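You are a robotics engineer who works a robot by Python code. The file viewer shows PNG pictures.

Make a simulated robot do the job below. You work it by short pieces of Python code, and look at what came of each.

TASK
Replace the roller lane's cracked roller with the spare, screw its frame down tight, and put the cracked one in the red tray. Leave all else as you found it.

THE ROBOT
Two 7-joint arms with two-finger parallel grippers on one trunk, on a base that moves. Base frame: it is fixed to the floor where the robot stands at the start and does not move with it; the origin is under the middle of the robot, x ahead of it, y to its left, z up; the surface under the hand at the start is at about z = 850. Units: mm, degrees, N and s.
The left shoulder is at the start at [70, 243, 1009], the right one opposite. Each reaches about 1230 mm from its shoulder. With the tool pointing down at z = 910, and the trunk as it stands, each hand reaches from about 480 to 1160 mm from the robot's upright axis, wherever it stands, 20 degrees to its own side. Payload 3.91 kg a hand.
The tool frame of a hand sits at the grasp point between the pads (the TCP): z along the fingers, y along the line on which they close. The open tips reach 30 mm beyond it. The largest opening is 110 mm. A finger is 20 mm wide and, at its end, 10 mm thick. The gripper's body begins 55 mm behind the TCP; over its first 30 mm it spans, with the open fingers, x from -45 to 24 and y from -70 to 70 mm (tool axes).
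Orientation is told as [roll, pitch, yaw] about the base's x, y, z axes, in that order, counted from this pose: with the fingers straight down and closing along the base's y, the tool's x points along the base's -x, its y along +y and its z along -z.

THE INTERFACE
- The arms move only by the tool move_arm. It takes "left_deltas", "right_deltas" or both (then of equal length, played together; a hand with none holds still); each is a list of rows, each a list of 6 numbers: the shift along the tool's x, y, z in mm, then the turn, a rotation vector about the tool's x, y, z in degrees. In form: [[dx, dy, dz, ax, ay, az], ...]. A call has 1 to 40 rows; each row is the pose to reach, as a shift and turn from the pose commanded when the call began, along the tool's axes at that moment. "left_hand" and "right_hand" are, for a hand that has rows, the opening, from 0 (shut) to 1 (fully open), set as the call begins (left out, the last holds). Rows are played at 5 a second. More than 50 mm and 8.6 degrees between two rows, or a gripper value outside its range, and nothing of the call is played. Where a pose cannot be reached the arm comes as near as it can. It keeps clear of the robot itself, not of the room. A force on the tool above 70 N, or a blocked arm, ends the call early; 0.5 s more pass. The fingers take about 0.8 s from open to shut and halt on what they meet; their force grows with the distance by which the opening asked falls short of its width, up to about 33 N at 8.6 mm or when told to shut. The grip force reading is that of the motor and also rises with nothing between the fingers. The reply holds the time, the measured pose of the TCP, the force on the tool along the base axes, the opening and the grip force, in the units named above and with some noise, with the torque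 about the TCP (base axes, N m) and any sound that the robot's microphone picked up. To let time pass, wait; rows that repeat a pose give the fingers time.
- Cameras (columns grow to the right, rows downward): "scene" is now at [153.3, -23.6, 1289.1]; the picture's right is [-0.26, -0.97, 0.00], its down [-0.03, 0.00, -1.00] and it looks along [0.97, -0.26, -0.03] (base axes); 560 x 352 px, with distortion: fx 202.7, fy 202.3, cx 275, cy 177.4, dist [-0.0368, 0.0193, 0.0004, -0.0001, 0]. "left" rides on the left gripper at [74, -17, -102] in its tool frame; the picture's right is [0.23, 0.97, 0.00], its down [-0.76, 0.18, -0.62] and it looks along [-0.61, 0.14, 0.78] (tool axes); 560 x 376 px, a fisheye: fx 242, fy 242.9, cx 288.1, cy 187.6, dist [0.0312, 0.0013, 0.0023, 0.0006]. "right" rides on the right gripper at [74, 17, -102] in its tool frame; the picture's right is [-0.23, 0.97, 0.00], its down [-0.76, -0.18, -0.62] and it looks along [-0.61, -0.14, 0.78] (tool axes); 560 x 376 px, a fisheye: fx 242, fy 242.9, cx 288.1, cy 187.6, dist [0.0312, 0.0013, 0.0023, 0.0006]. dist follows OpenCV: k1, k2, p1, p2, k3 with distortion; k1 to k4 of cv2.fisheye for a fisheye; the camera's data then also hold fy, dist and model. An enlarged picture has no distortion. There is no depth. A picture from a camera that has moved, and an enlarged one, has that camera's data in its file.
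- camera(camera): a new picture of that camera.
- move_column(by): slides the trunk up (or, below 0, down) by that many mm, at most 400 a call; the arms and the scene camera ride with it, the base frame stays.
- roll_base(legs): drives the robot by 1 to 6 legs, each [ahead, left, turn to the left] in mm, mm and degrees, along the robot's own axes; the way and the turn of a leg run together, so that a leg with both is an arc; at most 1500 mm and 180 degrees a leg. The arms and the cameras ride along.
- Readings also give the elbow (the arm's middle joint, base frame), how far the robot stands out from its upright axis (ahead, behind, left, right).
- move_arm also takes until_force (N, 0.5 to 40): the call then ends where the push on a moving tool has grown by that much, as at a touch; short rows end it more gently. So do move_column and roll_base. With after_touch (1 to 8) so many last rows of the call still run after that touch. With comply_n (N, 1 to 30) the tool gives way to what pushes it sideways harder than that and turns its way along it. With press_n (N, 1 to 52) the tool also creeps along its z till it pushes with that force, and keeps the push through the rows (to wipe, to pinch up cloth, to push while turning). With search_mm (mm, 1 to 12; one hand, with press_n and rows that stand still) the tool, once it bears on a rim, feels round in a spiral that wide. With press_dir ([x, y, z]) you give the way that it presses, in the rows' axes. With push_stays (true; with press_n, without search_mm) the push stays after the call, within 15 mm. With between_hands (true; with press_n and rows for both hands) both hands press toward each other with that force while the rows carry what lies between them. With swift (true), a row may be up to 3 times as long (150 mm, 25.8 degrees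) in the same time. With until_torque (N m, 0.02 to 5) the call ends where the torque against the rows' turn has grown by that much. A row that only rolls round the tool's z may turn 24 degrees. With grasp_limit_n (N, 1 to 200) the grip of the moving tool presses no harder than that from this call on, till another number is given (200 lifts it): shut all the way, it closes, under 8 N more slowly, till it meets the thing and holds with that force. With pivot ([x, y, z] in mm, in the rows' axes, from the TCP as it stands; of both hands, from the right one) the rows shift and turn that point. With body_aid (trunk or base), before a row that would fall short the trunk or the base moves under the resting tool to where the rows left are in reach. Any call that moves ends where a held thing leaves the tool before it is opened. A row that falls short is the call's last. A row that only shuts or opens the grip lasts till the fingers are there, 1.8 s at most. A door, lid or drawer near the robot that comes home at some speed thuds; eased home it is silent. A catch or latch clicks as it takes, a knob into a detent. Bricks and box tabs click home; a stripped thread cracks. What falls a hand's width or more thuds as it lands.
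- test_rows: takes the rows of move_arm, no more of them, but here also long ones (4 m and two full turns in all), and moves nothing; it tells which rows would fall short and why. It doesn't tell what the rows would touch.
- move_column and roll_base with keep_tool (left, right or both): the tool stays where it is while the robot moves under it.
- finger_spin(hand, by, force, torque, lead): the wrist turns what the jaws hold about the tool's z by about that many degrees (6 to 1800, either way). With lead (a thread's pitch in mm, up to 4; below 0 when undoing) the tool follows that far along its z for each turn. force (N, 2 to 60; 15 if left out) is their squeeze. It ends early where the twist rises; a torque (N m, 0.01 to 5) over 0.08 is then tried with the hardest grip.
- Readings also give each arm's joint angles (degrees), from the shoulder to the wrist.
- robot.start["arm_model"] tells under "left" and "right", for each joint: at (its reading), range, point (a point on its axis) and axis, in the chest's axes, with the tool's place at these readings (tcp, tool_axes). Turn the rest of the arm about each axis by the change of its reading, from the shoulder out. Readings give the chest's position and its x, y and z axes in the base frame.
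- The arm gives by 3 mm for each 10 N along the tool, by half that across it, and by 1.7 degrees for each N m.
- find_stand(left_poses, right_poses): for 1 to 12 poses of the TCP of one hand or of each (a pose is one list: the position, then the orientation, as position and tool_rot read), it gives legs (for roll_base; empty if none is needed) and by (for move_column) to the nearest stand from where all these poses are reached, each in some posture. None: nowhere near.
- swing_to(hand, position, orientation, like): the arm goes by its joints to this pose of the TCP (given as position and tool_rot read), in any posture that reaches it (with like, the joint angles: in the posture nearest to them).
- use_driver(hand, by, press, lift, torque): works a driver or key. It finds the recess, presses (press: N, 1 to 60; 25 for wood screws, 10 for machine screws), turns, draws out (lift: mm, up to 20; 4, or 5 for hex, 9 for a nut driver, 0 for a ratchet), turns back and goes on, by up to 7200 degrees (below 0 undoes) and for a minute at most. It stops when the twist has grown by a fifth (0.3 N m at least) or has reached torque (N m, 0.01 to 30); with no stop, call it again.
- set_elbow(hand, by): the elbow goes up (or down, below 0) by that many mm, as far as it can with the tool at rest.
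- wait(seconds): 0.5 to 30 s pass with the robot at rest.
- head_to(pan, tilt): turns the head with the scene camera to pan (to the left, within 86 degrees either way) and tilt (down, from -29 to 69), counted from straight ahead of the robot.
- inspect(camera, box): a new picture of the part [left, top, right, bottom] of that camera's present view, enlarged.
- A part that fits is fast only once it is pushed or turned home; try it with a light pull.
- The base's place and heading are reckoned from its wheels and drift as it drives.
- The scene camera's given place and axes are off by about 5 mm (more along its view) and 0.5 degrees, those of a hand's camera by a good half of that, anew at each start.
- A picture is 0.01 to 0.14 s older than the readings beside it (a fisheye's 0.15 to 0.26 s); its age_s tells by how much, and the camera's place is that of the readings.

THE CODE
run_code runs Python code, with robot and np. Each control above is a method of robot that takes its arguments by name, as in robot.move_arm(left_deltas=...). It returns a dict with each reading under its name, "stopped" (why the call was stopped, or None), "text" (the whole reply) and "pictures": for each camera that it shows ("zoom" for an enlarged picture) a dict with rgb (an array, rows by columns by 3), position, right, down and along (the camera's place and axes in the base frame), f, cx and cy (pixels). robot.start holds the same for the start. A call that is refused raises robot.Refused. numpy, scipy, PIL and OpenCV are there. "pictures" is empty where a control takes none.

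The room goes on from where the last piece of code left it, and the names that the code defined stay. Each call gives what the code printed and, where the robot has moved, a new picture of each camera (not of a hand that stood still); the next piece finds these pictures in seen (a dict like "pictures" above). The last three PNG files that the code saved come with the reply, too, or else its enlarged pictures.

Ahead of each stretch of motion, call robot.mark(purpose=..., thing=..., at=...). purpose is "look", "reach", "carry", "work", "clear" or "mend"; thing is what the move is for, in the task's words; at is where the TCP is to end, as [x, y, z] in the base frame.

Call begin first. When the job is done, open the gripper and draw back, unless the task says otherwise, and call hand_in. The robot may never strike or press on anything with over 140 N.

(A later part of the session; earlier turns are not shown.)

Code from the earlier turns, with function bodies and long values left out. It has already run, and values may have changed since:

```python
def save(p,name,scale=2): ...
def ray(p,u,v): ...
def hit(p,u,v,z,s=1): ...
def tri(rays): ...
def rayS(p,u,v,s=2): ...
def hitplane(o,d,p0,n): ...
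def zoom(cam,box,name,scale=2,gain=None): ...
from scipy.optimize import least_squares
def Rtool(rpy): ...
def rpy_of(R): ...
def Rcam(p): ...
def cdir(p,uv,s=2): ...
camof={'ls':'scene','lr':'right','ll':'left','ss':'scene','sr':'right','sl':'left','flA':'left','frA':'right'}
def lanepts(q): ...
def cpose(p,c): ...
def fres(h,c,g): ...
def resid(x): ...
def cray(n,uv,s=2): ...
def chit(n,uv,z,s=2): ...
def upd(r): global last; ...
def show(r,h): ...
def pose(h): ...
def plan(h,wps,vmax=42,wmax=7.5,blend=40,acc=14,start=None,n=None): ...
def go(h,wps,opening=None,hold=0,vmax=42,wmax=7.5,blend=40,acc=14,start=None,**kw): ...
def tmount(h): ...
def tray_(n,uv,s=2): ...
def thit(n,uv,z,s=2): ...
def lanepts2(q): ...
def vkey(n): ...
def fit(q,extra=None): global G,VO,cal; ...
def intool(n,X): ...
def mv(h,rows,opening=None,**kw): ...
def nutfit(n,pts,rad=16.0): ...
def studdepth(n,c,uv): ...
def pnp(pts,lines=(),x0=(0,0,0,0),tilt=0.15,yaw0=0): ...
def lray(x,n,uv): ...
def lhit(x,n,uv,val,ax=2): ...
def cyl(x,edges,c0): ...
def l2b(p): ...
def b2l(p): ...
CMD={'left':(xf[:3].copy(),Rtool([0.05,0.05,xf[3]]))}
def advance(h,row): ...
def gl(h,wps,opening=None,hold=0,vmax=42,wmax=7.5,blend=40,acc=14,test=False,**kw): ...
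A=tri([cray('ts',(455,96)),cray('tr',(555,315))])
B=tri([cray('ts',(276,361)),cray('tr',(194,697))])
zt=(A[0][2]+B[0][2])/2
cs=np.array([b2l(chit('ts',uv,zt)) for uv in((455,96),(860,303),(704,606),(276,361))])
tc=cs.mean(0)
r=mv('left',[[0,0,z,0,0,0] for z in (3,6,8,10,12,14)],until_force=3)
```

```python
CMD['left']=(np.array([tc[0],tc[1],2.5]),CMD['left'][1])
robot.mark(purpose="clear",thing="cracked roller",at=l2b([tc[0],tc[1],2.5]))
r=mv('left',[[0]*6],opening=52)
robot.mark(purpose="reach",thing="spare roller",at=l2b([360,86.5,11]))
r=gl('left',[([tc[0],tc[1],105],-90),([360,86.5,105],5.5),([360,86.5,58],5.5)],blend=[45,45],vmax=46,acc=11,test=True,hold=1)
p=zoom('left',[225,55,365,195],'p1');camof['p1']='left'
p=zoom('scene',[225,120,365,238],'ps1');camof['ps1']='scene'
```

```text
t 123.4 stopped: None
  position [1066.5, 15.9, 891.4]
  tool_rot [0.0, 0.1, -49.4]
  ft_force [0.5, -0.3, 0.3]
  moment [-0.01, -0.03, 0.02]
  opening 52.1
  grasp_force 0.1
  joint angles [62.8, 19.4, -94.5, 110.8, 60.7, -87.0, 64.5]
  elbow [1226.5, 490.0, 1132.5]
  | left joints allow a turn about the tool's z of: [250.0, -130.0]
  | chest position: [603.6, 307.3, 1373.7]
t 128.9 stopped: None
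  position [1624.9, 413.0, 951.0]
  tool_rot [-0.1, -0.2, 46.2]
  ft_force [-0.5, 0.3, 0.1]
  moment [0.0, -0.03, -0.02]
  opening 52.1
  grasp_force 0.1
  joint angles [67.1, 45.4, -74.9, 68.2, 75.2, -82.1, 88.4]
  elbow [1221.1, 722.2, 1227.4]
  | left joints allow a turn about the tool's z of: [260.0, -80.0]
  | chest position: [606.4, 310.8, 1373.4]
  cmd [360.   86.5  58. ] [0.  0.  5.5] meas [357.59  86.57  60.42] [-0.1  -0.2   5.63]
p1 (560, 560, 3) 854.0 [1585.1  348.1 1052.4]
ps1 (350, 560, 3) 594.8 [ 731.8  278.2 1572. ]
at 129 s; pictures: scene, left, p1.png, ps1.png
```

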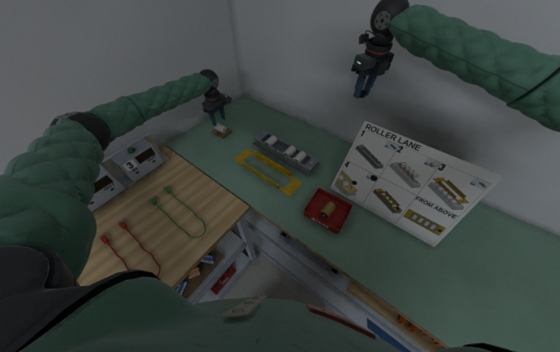

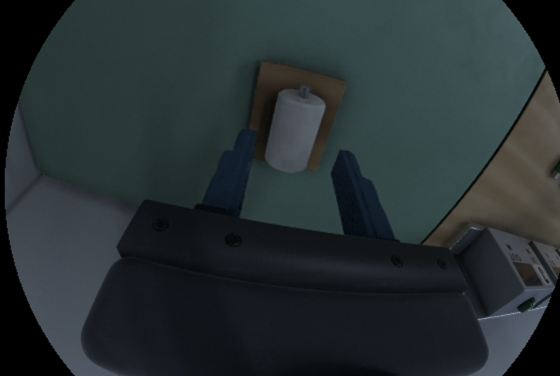

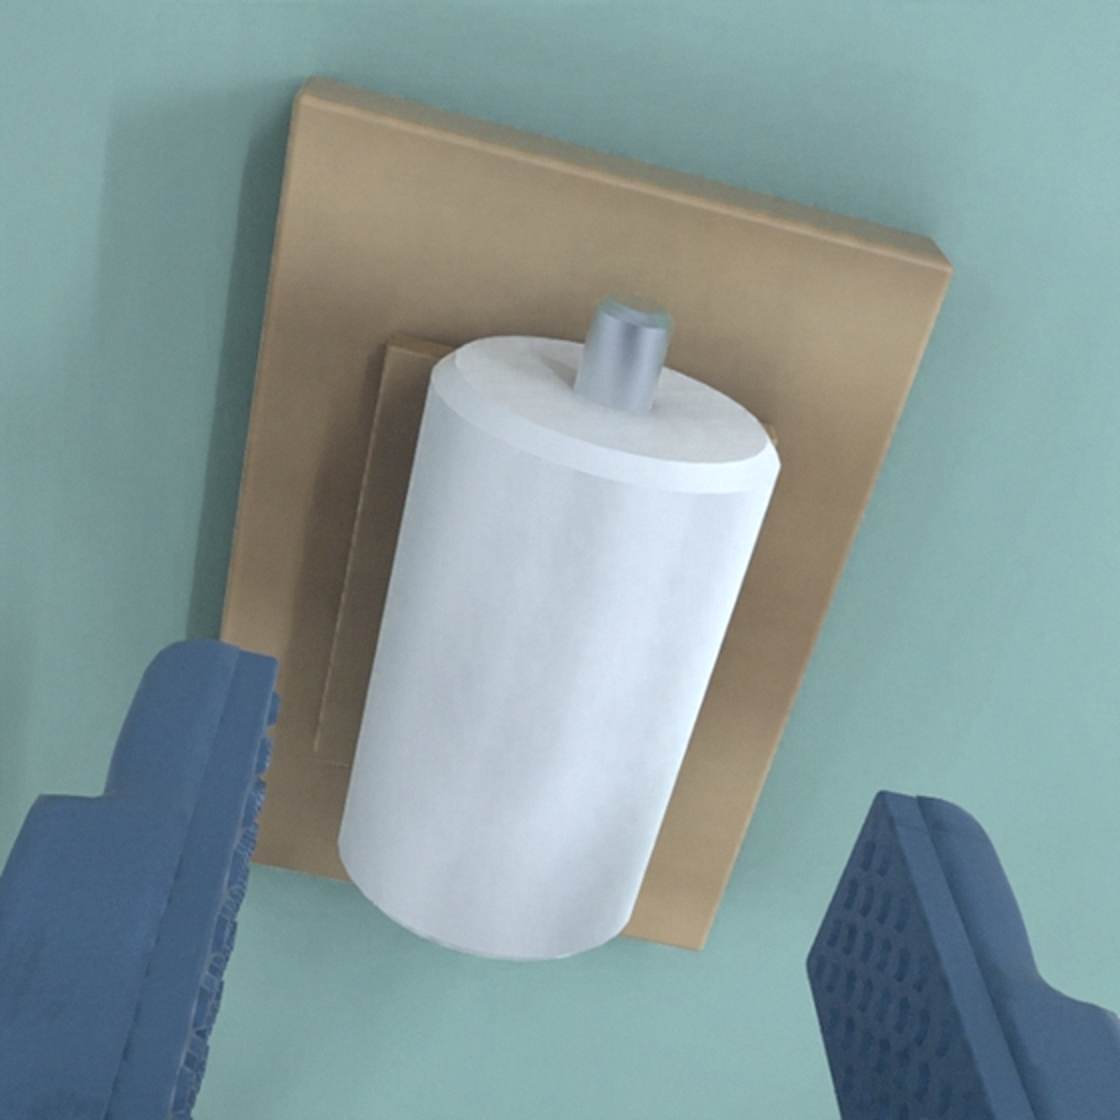

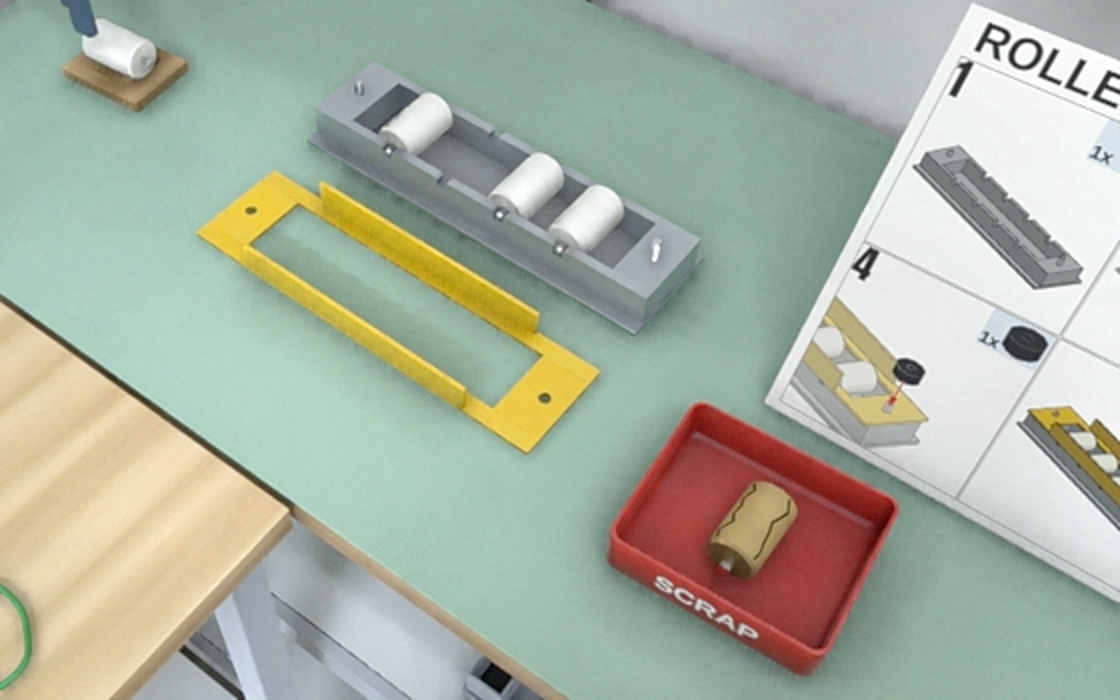

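```python
def rollfit(n,sides,near,far,R=17.5,HL=None):
    def f(x):
        c=x[:3];a=np.array([np.cos(np.radians(x[3])),np.sin(np.radians(x[3])),0]);res=[];hl=x[4]
        for uv in sides:
            o,d=tray_(n,uv);nn=np.cross(d,a);nn/=np.linalg.norm(nn);res.append(abs(nn@(c-o))-R)
        for s,L in((1,near),(-1,far)):
            for uv in L:
                o,d=tray_(n,uv);e=c+s*hl*a;X=hitplane(o,d,e,a);res.append((np.linalg.norm(X-e)-R)*abs(d@a))
        return res+[0 if HL is None else (hl-HL)*5]
    s=least_squares(f,[0,0,{'c2o':20,'c2':20,'p2':20}.get(n,70),0,26.7]);print(n,s.x,round(s.cost,3));return s.x
a=rollfit('c1a',[(478,230),(349,858),(930,358),(722,958)],[(670,357)],[(560,1006)])
b=rollfit('c2o',[(484,355),(385,820),(858,468),(680,905)],[(650,483)],[(540,949)])
c=rollfit('p1',[(431,378),(339,845),(780,467),(632,920)],[(590,474)],[(490,955)])
for z in (86,88,90):
    Q=np.array([thit('p1',uv,z) for uv in((295,93),(953,266),(702,950))]);print(Q,np.linalg.norm(Q[1]-Q[0]),np.linalg.norm(Q[2]-Q[1]),(Q[0]+Q[2])/2)
```

```text
c1a [ 0.09  0.85 70.9   0.14 26.97] 0.036
c2o [ 0.67  0.27 19.23  0.17 26.43] 0.011
p1 [-1.58 -0.54 65.55 -0.43 26.37] 0.004
[[ 41.64 -36.23  86.  ]
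 [ 41.75  32.42  86.  ]
 [-46.18  32.89  86.  ]] 68.65338192103819 87.92353216765328 [-2.27 -1.67 86.  ]
[[ 41.29 -36.39  88.  ]
 [ 41.39  32.99  88.  ]
 [-47.45  33.47  88.  ]] 69.37632172039935 88.84939217521294 [-3.08 -1.46 88.  ]
[[ 40.93 -36.54  90.  ]
 [ 41.04  33.56  90.  ]
 [-48.73  34.04  90.  ]] 70.09926151976052 89.77525218277258 [-3.9  -1.25 90.  ]
at 129 s; pictures: none, as the robot has not moved
```

```python
rows=[[-2.3*a_,-0.8*a_,47*b_,0,0,-0.3*a_] for a_,b_ in((.3,.1),(.8,.35),(1,.66),(1,.9),(1,1),(1,1))]
r=mv('left',rows);advance('left',rows[-1])
r=mv('left',[[0]*6],opening=0)
print(CMD['left'][0],b2l(r['left_position']))
p=zoom('left',[205,70,375,235],'p2');camof['p2']='left'
```

```text
t 130.3 stopped: None
  position [1628.3, 415.4, 902.5]
  tool_rot [-0.1, -0.2, 46.0]
  ft_force [-0.2, -0.1, -0.5]
  moment [-0.01, 0.01, 0.0]
  opening 52.1
  grasp_force 0.0
  joint angles [64.4, 43.5, -74.6, 64.5, 74.1, -79.1, 86.6]
  elbow [1221.0, 707.6, 1203.9]
  | left joints allow a turn about the tool's z of: [250.0, -90.0]
  | chest position: [606.5, 310.7, 1373.4]
t 131.5 stopped: None
  position [1629.4, 414.8, 902.1]
  tool_rot [0.1, -0.1, 46.4]
  ft_force [-1.0, -0.1, 0.3]
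  moment [0.03, -0.03, 0.04]
  opening 34.4
  grasp_force 32.9
  joint angles [64.4, 43.5, -74.5, 64.3, 74.2, -79.3, 86.7]
  elbow [1219.1, 704.7, 1202.1]
  | left joints allow a turn about the tool's z of: [250.0, -90.0]
  | chest position: [606.3, 310.7, 1373.4]
[362.37  85.92  11.  ] [362.18  85.01  11.52]
p2 (560, 560, 3) 709.6 [1589.3  351.  1004.6]
at 132 s; pictures: scene, left, p2.png
```

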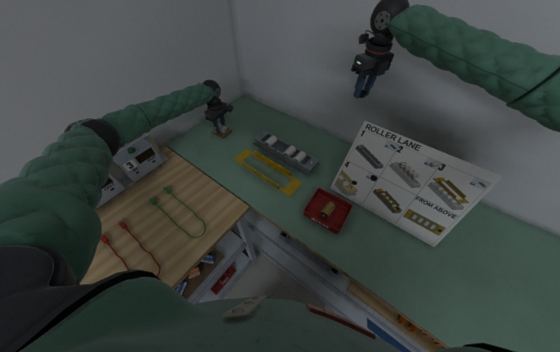

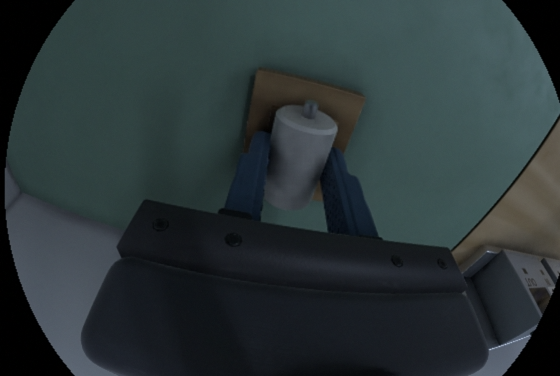

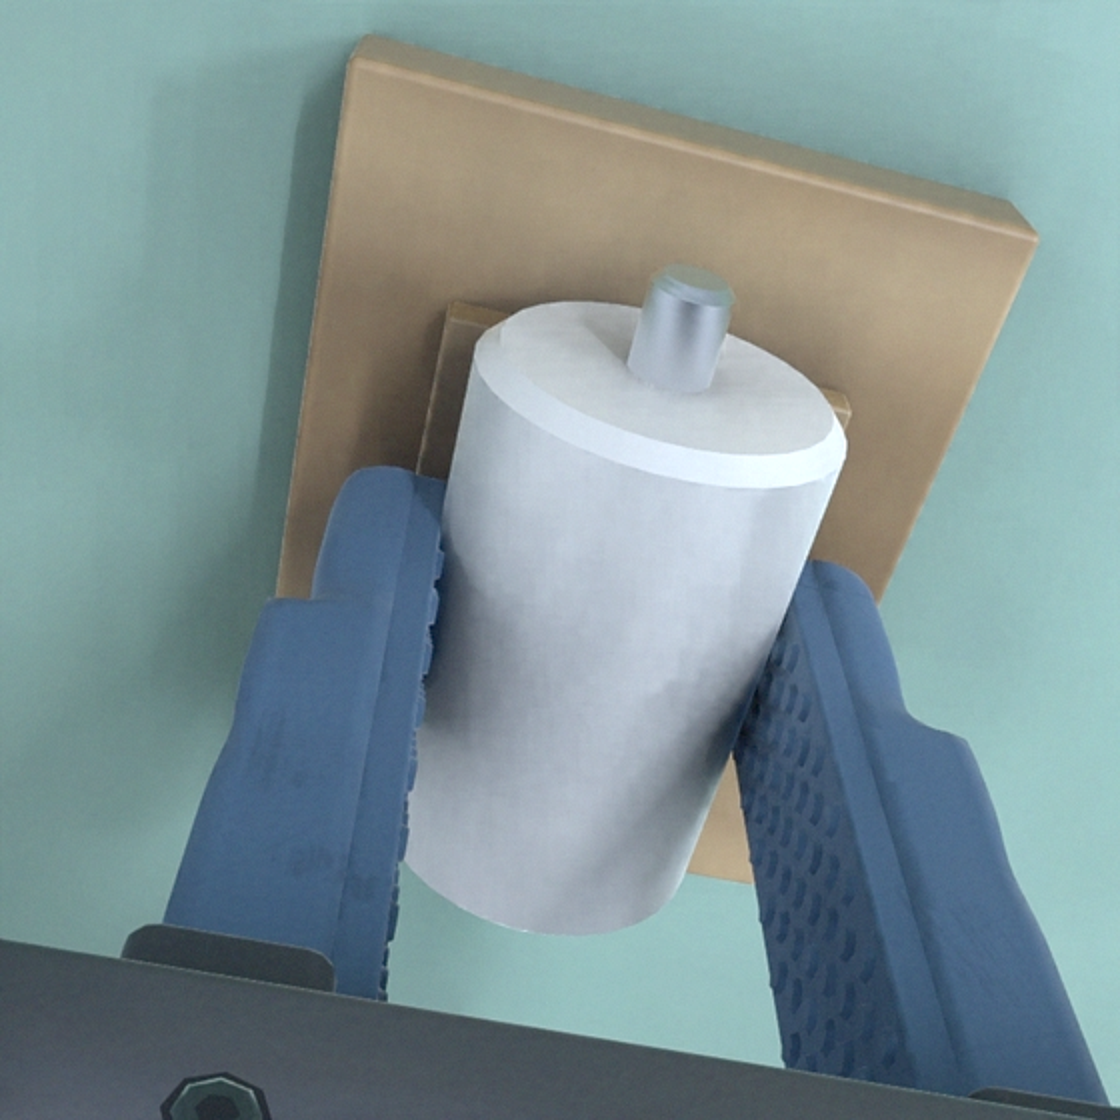

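```python
b=rollfit('c2',[(479,355),(447,490),(855,465),(680,895)],[(650,482)],[(540,948)],HL=26.45)
c=rollfit('p2',[(474,352),(446,480),(847,455),(680,888)],[(650,474)],[(540,933)],HL=26.45)
robot.mark(purpose="carry",thing="spare roller into the lane's empty slots",at=l2b([29.4,0.5,12.5]))
p0=CMD['left'][0];y0=rpy_of(CMD['left'][1])[2]
r=gl('left',[([p0[0],p0[1],90],y0),([29.4,0.5,90],-90),([29.4,0.5,42],-90)],blend=[40,30],vmax=40,wmax=8.2,acc=10,test=True,hold=1)
p=zoom('left',[205,50,375,215],'p3');camof['p3']='left'
p=zoom('left',[205,70,375,235],'p3b');camof['p3b']='left'
p=zoom('left',[130,20,450,240],'p3w');camof['p3w']='left'
p=zoom('scene',[260,125,300,160],'ps3');camof['ps3']='scene'
```

```text
c2 [ 1.11 -0.39 18.73  0.35 26.44] 0.044
p2 [ 0.87 -0.35 21.09 -0.54 26.44] 0.094
t 136.5 stopped: None
  position [1432.4, 133.8, 932.5]
  tool_rot [0.1, 0.1, -49.5]
  ft_force [0.5, -0.1, -0.3]
  moment [0.01, 0.01, -0.01]
  opening 34.4
  grasp_force 32.7
  joint angles [68.8, 32.6, -84.2, 85.9, 71.9, -82.8, 24.6]
  elbow [1249.6, 601.5, 1205.3]
  | left joints allow a turn about the tool's z of: [190.0, -150.0]
  | chest position: [607.3, 308.9, 1374.2]
  cmd [29.4  0.5 42. ] [  0.   0. -90.] meas [29.78 -0.32 41.92] [  0.1    0.1  -90.07]
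p3 (560, 560, 3) 688.4 [1369.4  179.8 1034.9]
p3b (560, 560, 3) 709.6 [1369.4  179.8 1034.9]
p3w (560, 560, 3) 303.0 [1369.4  179.8 1034.9]
ps3 (350, 560, 3) 2013.9 [ 731.1  275.8 1572.6]
at 137 s; pictures: scene, left, p3b.png, p3w.png, ps3.png
```

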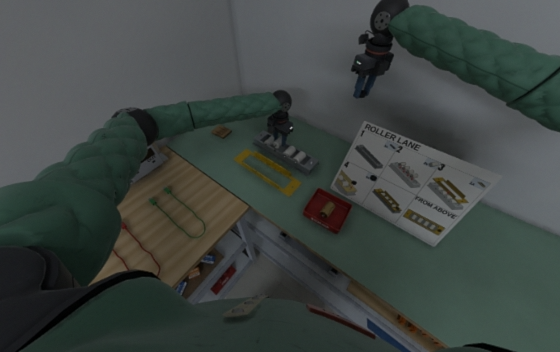

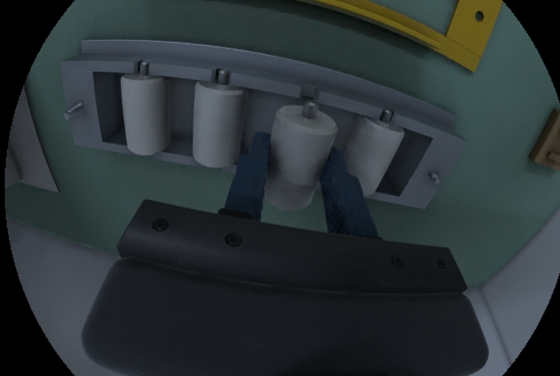

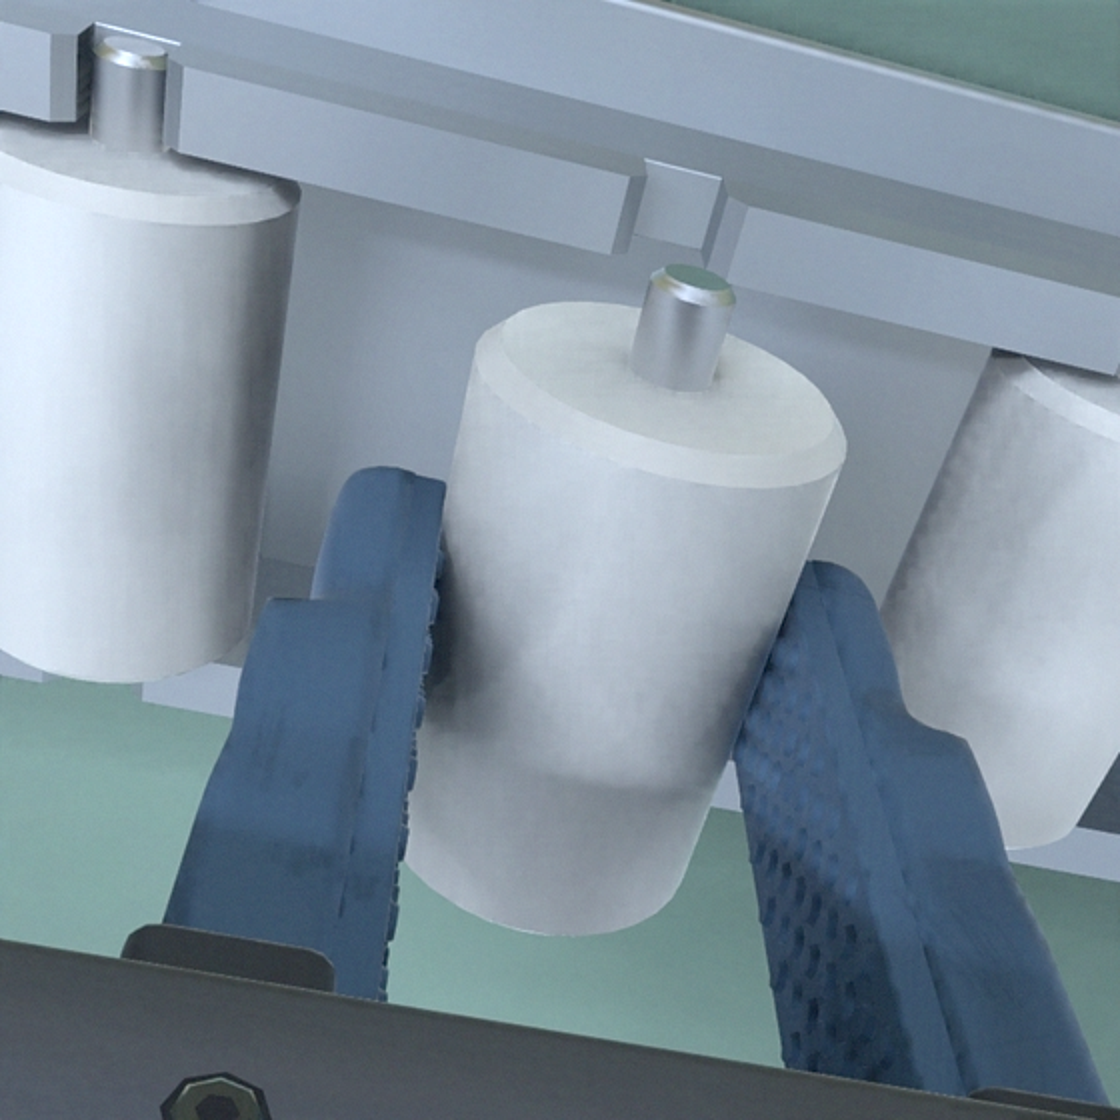

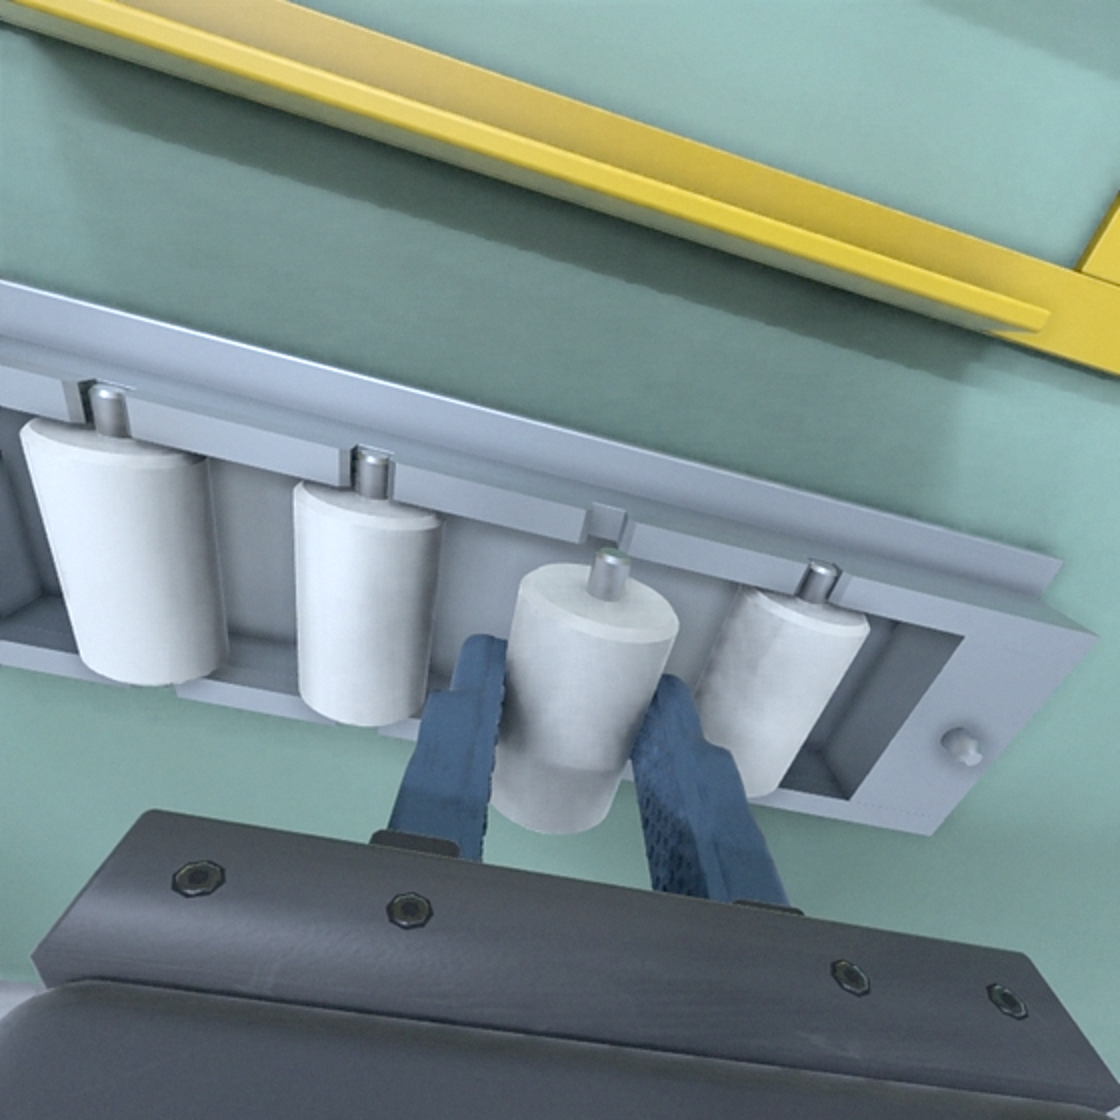

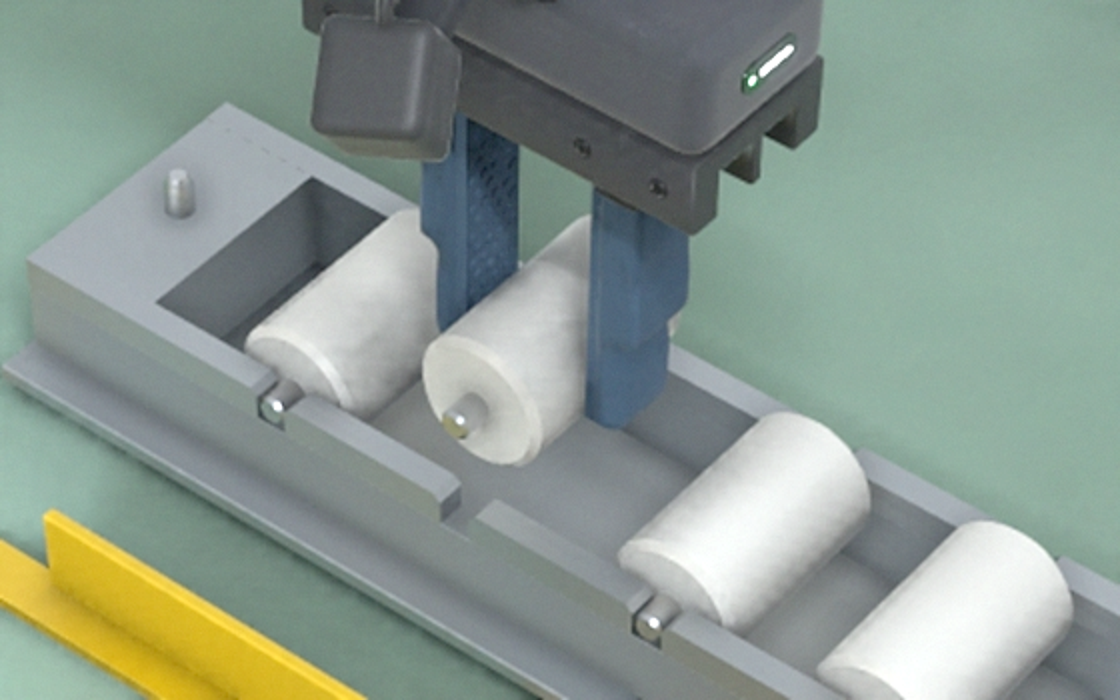

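```python
xref=np.array([29.4,0.5,11.5,-90,0,0])
a=[(631,269),(620,362),(788,307),(760,397),(91,135),(90,240),(66,856)];b=[(622,176),(613,253),(750,207),(728,285),(183,66),(178,151),(142,701)]
Xs=[lhit(xref,'c2',uv,-3) for uv in a];print(np.array(Xs))
xp=pnp([('p3b',uv,X) for uv,X in zip(b,Xs)],x0=(29,0,42,-90),tilt=0.08)
print(np.array([lhit(np.array([29.4,0.5,42.5,-90,0,0]),'p3b',uv,-3) for uv in b]))
```

```text
[[ 22.27  39.9   -3.  ]
 [ 23.43  32.14  -3.  ]
 [ 35.82  39.92  -3.  ]
 [ 36.05  31.95  -3.  ]
 [-21.3   40.06  -3.  ]
 [-21.11  31.94  -3.  ]
 [-21.42 -35.95  -3.  ]]
tcp in lane [ 28.7    1.46  43.72 -90.29  -0.    -0.  ] cost 0.9 max 0.175
[[ 22.78  39.13  -3.  ]
 [ 23.83  31.68  -3.  ]
 [ 36.09  39.26  -3.  ]
 [ 36.32  31.31  -3.  ]
 [-20.56  39.03  -3.  ]
 [-20.48  31.25  -3.  ]
 [-20.23 -36.22  -3.  ]]
at 137 s; pictures: none, as the robot has not moved
```

```python
rows=[[-.1,1.2,z,0,0,-0.2] for z in (4,9,14,19,23,26,28,30,32,33.5)]
r=mv('left',rows,until_force=4);print(b2l(r['left_position']))
p=zoom('left',[205,70,375,235],'p4');camof['p4']='left'
p=zoom('scene',[260,125,300,160],'ps4');camof['ps4']='scene'
```

```text
t 138.9 stopped: stopped in row 9 (left hand): the force on the tool changed by as much as was asked; the commanded pose now lies on the row's line, as far along as the tool got
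  position [1432.5, 133.2, 904.8]
  tool_rot [-0.1, 0.1, -49.6]
  ft_force [-2.0, -1.4, 0.6]
  moment [-0.07, 0.01, -0.09]
  opening 34.4
  grasp_force 33.3
  joint angles [67.0, 31.8, -84.4, 84.1, 70.9, -81.1, 23.8]
  elbow [1247.7, 595.7, 1188.3]
  | left joints allow a turn about the tool's z of: [190.0, -200.0]
  | chest position: [607.2, 308.6, 1374.2]
  | stopped in row 9 (left hand): the force on the tool changed by as much as was asked; the commanded pose now lies on the row's line, as far along as the tool got
[29.47 -0.84 14.22]
p4 (560, 560, 3) 709.6 [1370.2  177.3 1006.5]
ps4 (350, 560, 3) 2013.9 [ 730.9  275.4 1572.6]
at 139 s; pictures: scene, left, p4.png, ps4.png
```

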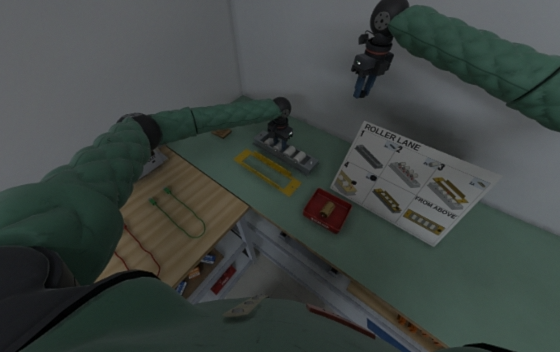

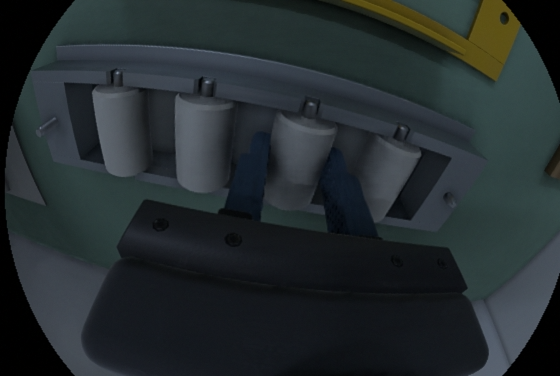

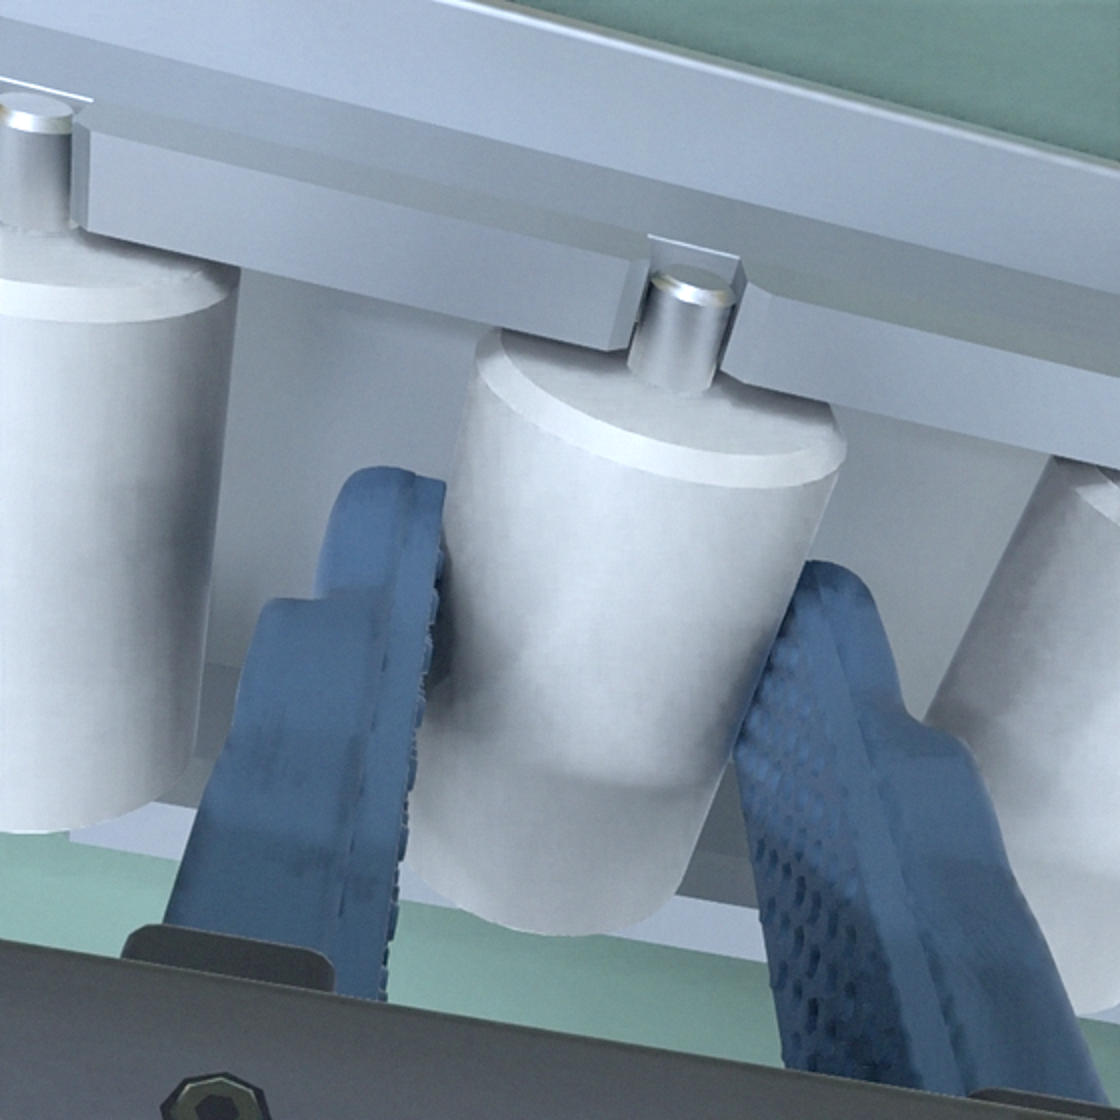

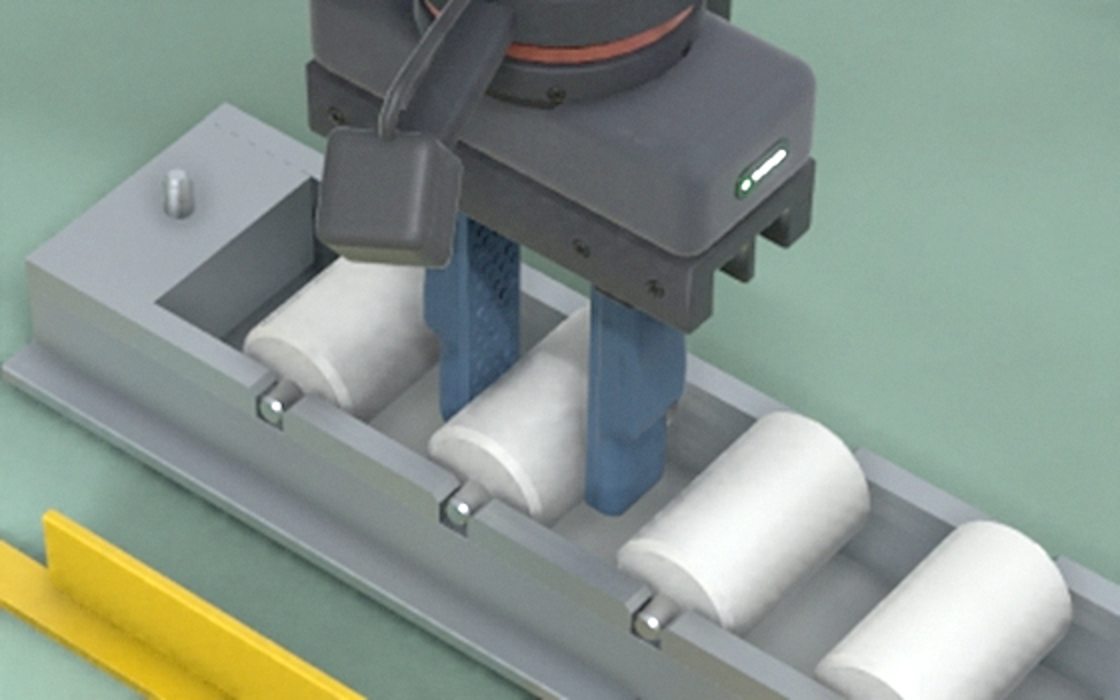

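```python
advance('left',[-.1,1.2,28.0,0,0,-0.2])
robot.mark(purpose="clear",thing="spare roller",at=l2b([30,0.5,55]))
r=mv('left',[[0]*6],opening=45);print(b2l(r['left_position']))
p=zoom('left',[205,70,375,235],'p5');camof['p5']='left'
p=zoom('scene',[260,125,300,160],'ps5');camof['ps5']='scene'
```

```text
t 139.4 stopped: None
  position [1433.9, 134.4, 903.2]
  tool_rot [-0.1, 0.2, -49.1]
  ft_force [0.6, 0.3, 0.3]
  moment [0.01, -0.02, -0.01]
  opening 45.5
  grasp_force 0.2
  joint angles [67.0, 31.9, -84.3, 83.9, 70.9, -81.1, 24.0]
  elbow [1245.3, 600.7, 1190.7]
  | left joints allow a turn about the tool's z of: [190.0, -200.0]
  | chest position: [607.5, 309.2, 1374.2]
[31.31 -0.84 12.62]
p5 (560, 560, 3) 709.6 [1372.1  179.4 1005.7]
ps5 (350, 560, 3) 2013.9 [ 731.3  276.1 1572.6]
at 139 s; pictures: scene, left, p5.png, ps5.png
```

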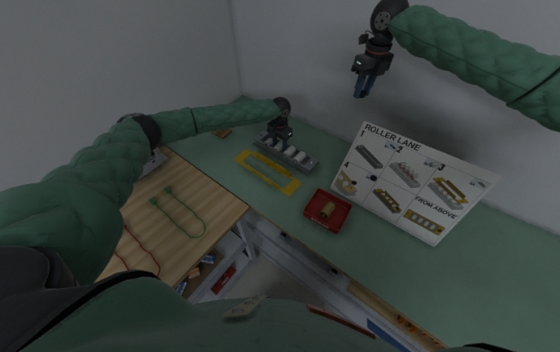

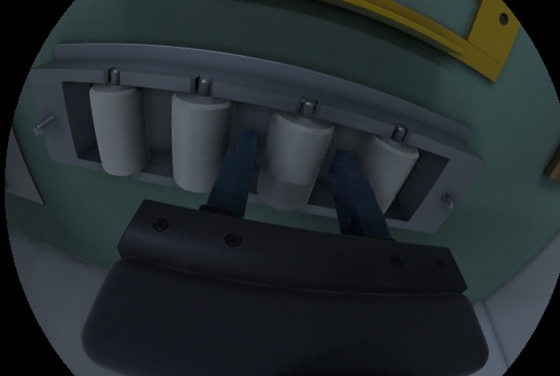

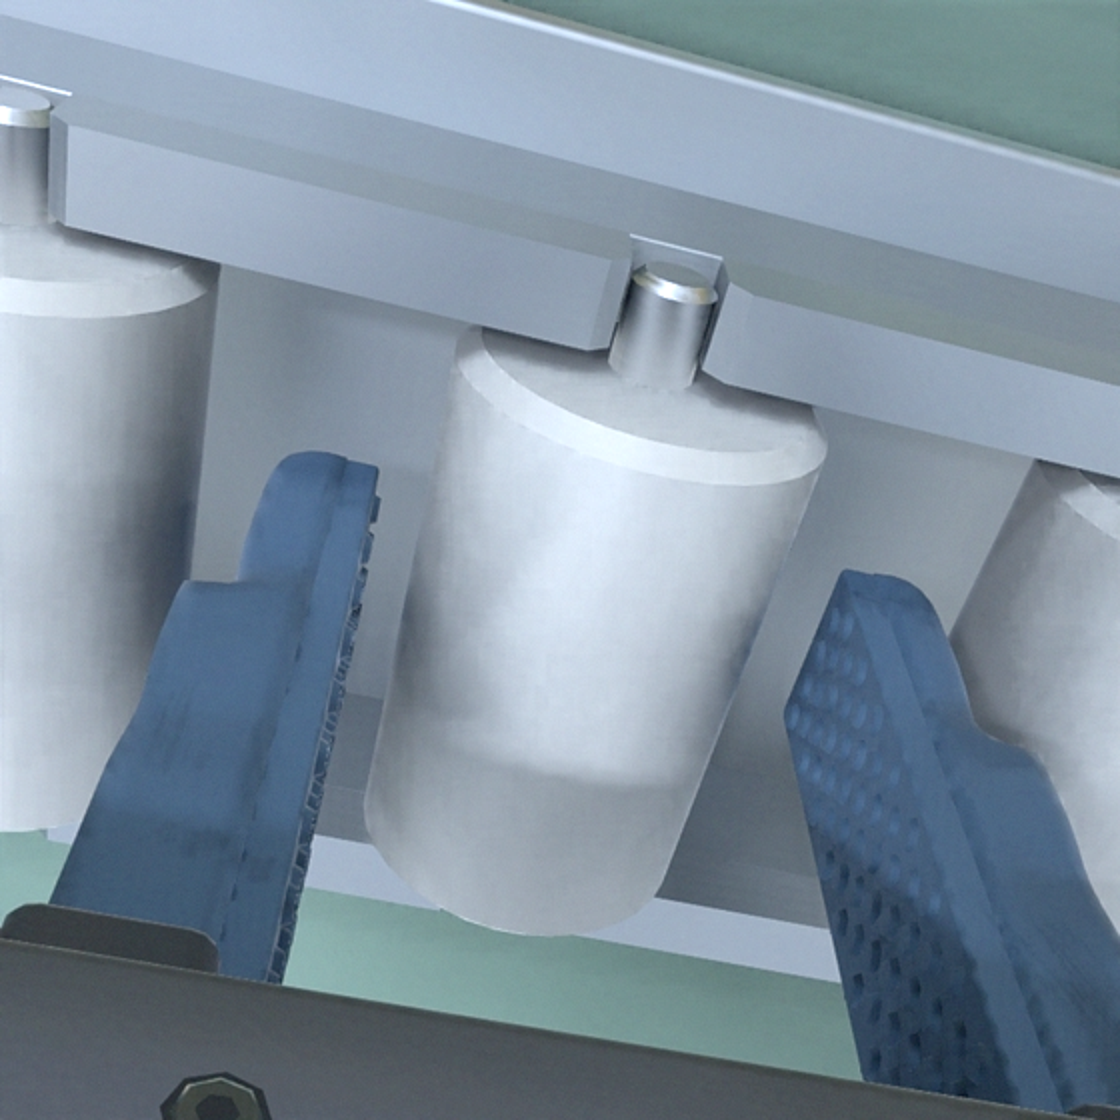

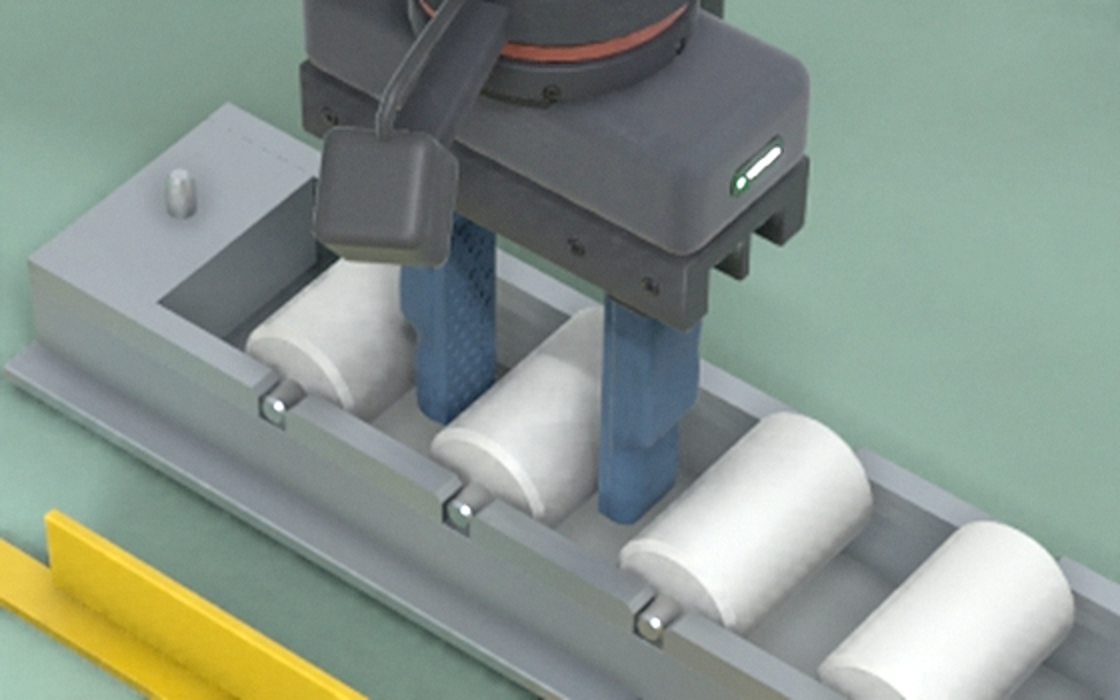

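```python
CMD['left']=(np.array([30.6,0.4,13.3]),CMD['left'][1])
rows=[[0,0,z,0,0,0] for z in (-5,-20,-42)]
r=mv('left',rows);advance('left',rows[-1])
robot.mark(purpose="reach",thing="roller lane's frame",at=l2b([1.3,140,-4]))
r=gl('left',[([29,10,80],-85),([1.3,140,70],0),([1.3,140,28],0)],opening=106,blend=[20,25],wmax=8.2,hold=1)
p=zoom('left',[380,0,470,70],'g0');camof['g0']='left'
p=zoom('left',[150,5,430,250],'g1');camof['g1']='left'
```

```text
t 140.5 stopped: None
  position [1434.1, 135.6, 947.3]
  tool_rot [0.0, 0.1, -49.1]
  ft_force [0.4, -0.1, -0.6]
  moment [0.0, -0.01, -0.01]
  opening 45.5
  grasp_force 0.0
  joint angles [68.8, 32.8, -82.8, 86.3, 72.1, -84.1, 24.8]
  elbow [1251.3, 607.7, 1208.6]
  | left joints allow a turn about the tool's z of: [190.0, -150.0]
  | chest position: [607.0, 309.1, 1374.1]
t 144.6 stopped: None
  position [1320.9, 219.7, 919.8]
  tool_rot [0.0, 0.0, 40.6]
  ft_force [0.3, 1.6, 0.5]
  moment [0.01, 0.01, 0.0]
  opening 105.8
  grasp_force 0.0
  joint angles [56.8, 42.9, -75.5, 105.8, 64.2, -87.5, 121.4]
  elbow [1196.9, 707.9, 1152.5]
  | left joints allow a turn about the tool's z of: [300.0, -70.0]
  | chest position: [605.3, 309.6, 1374.3]
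  cmd [  1.3 140.   28. ] [ 0.  0. -0.] meas [  0.95 137.45  29.22] [0.   0.   0.03]
g0 (560, 560, 3) 744.6 [1274.3  160.2 1021.6]
g1 (560, 560, 3) 348.3 [1274.3  160.2 1021.6]
at 145 s; pictures: scene, left, g0.png, g1.png
```

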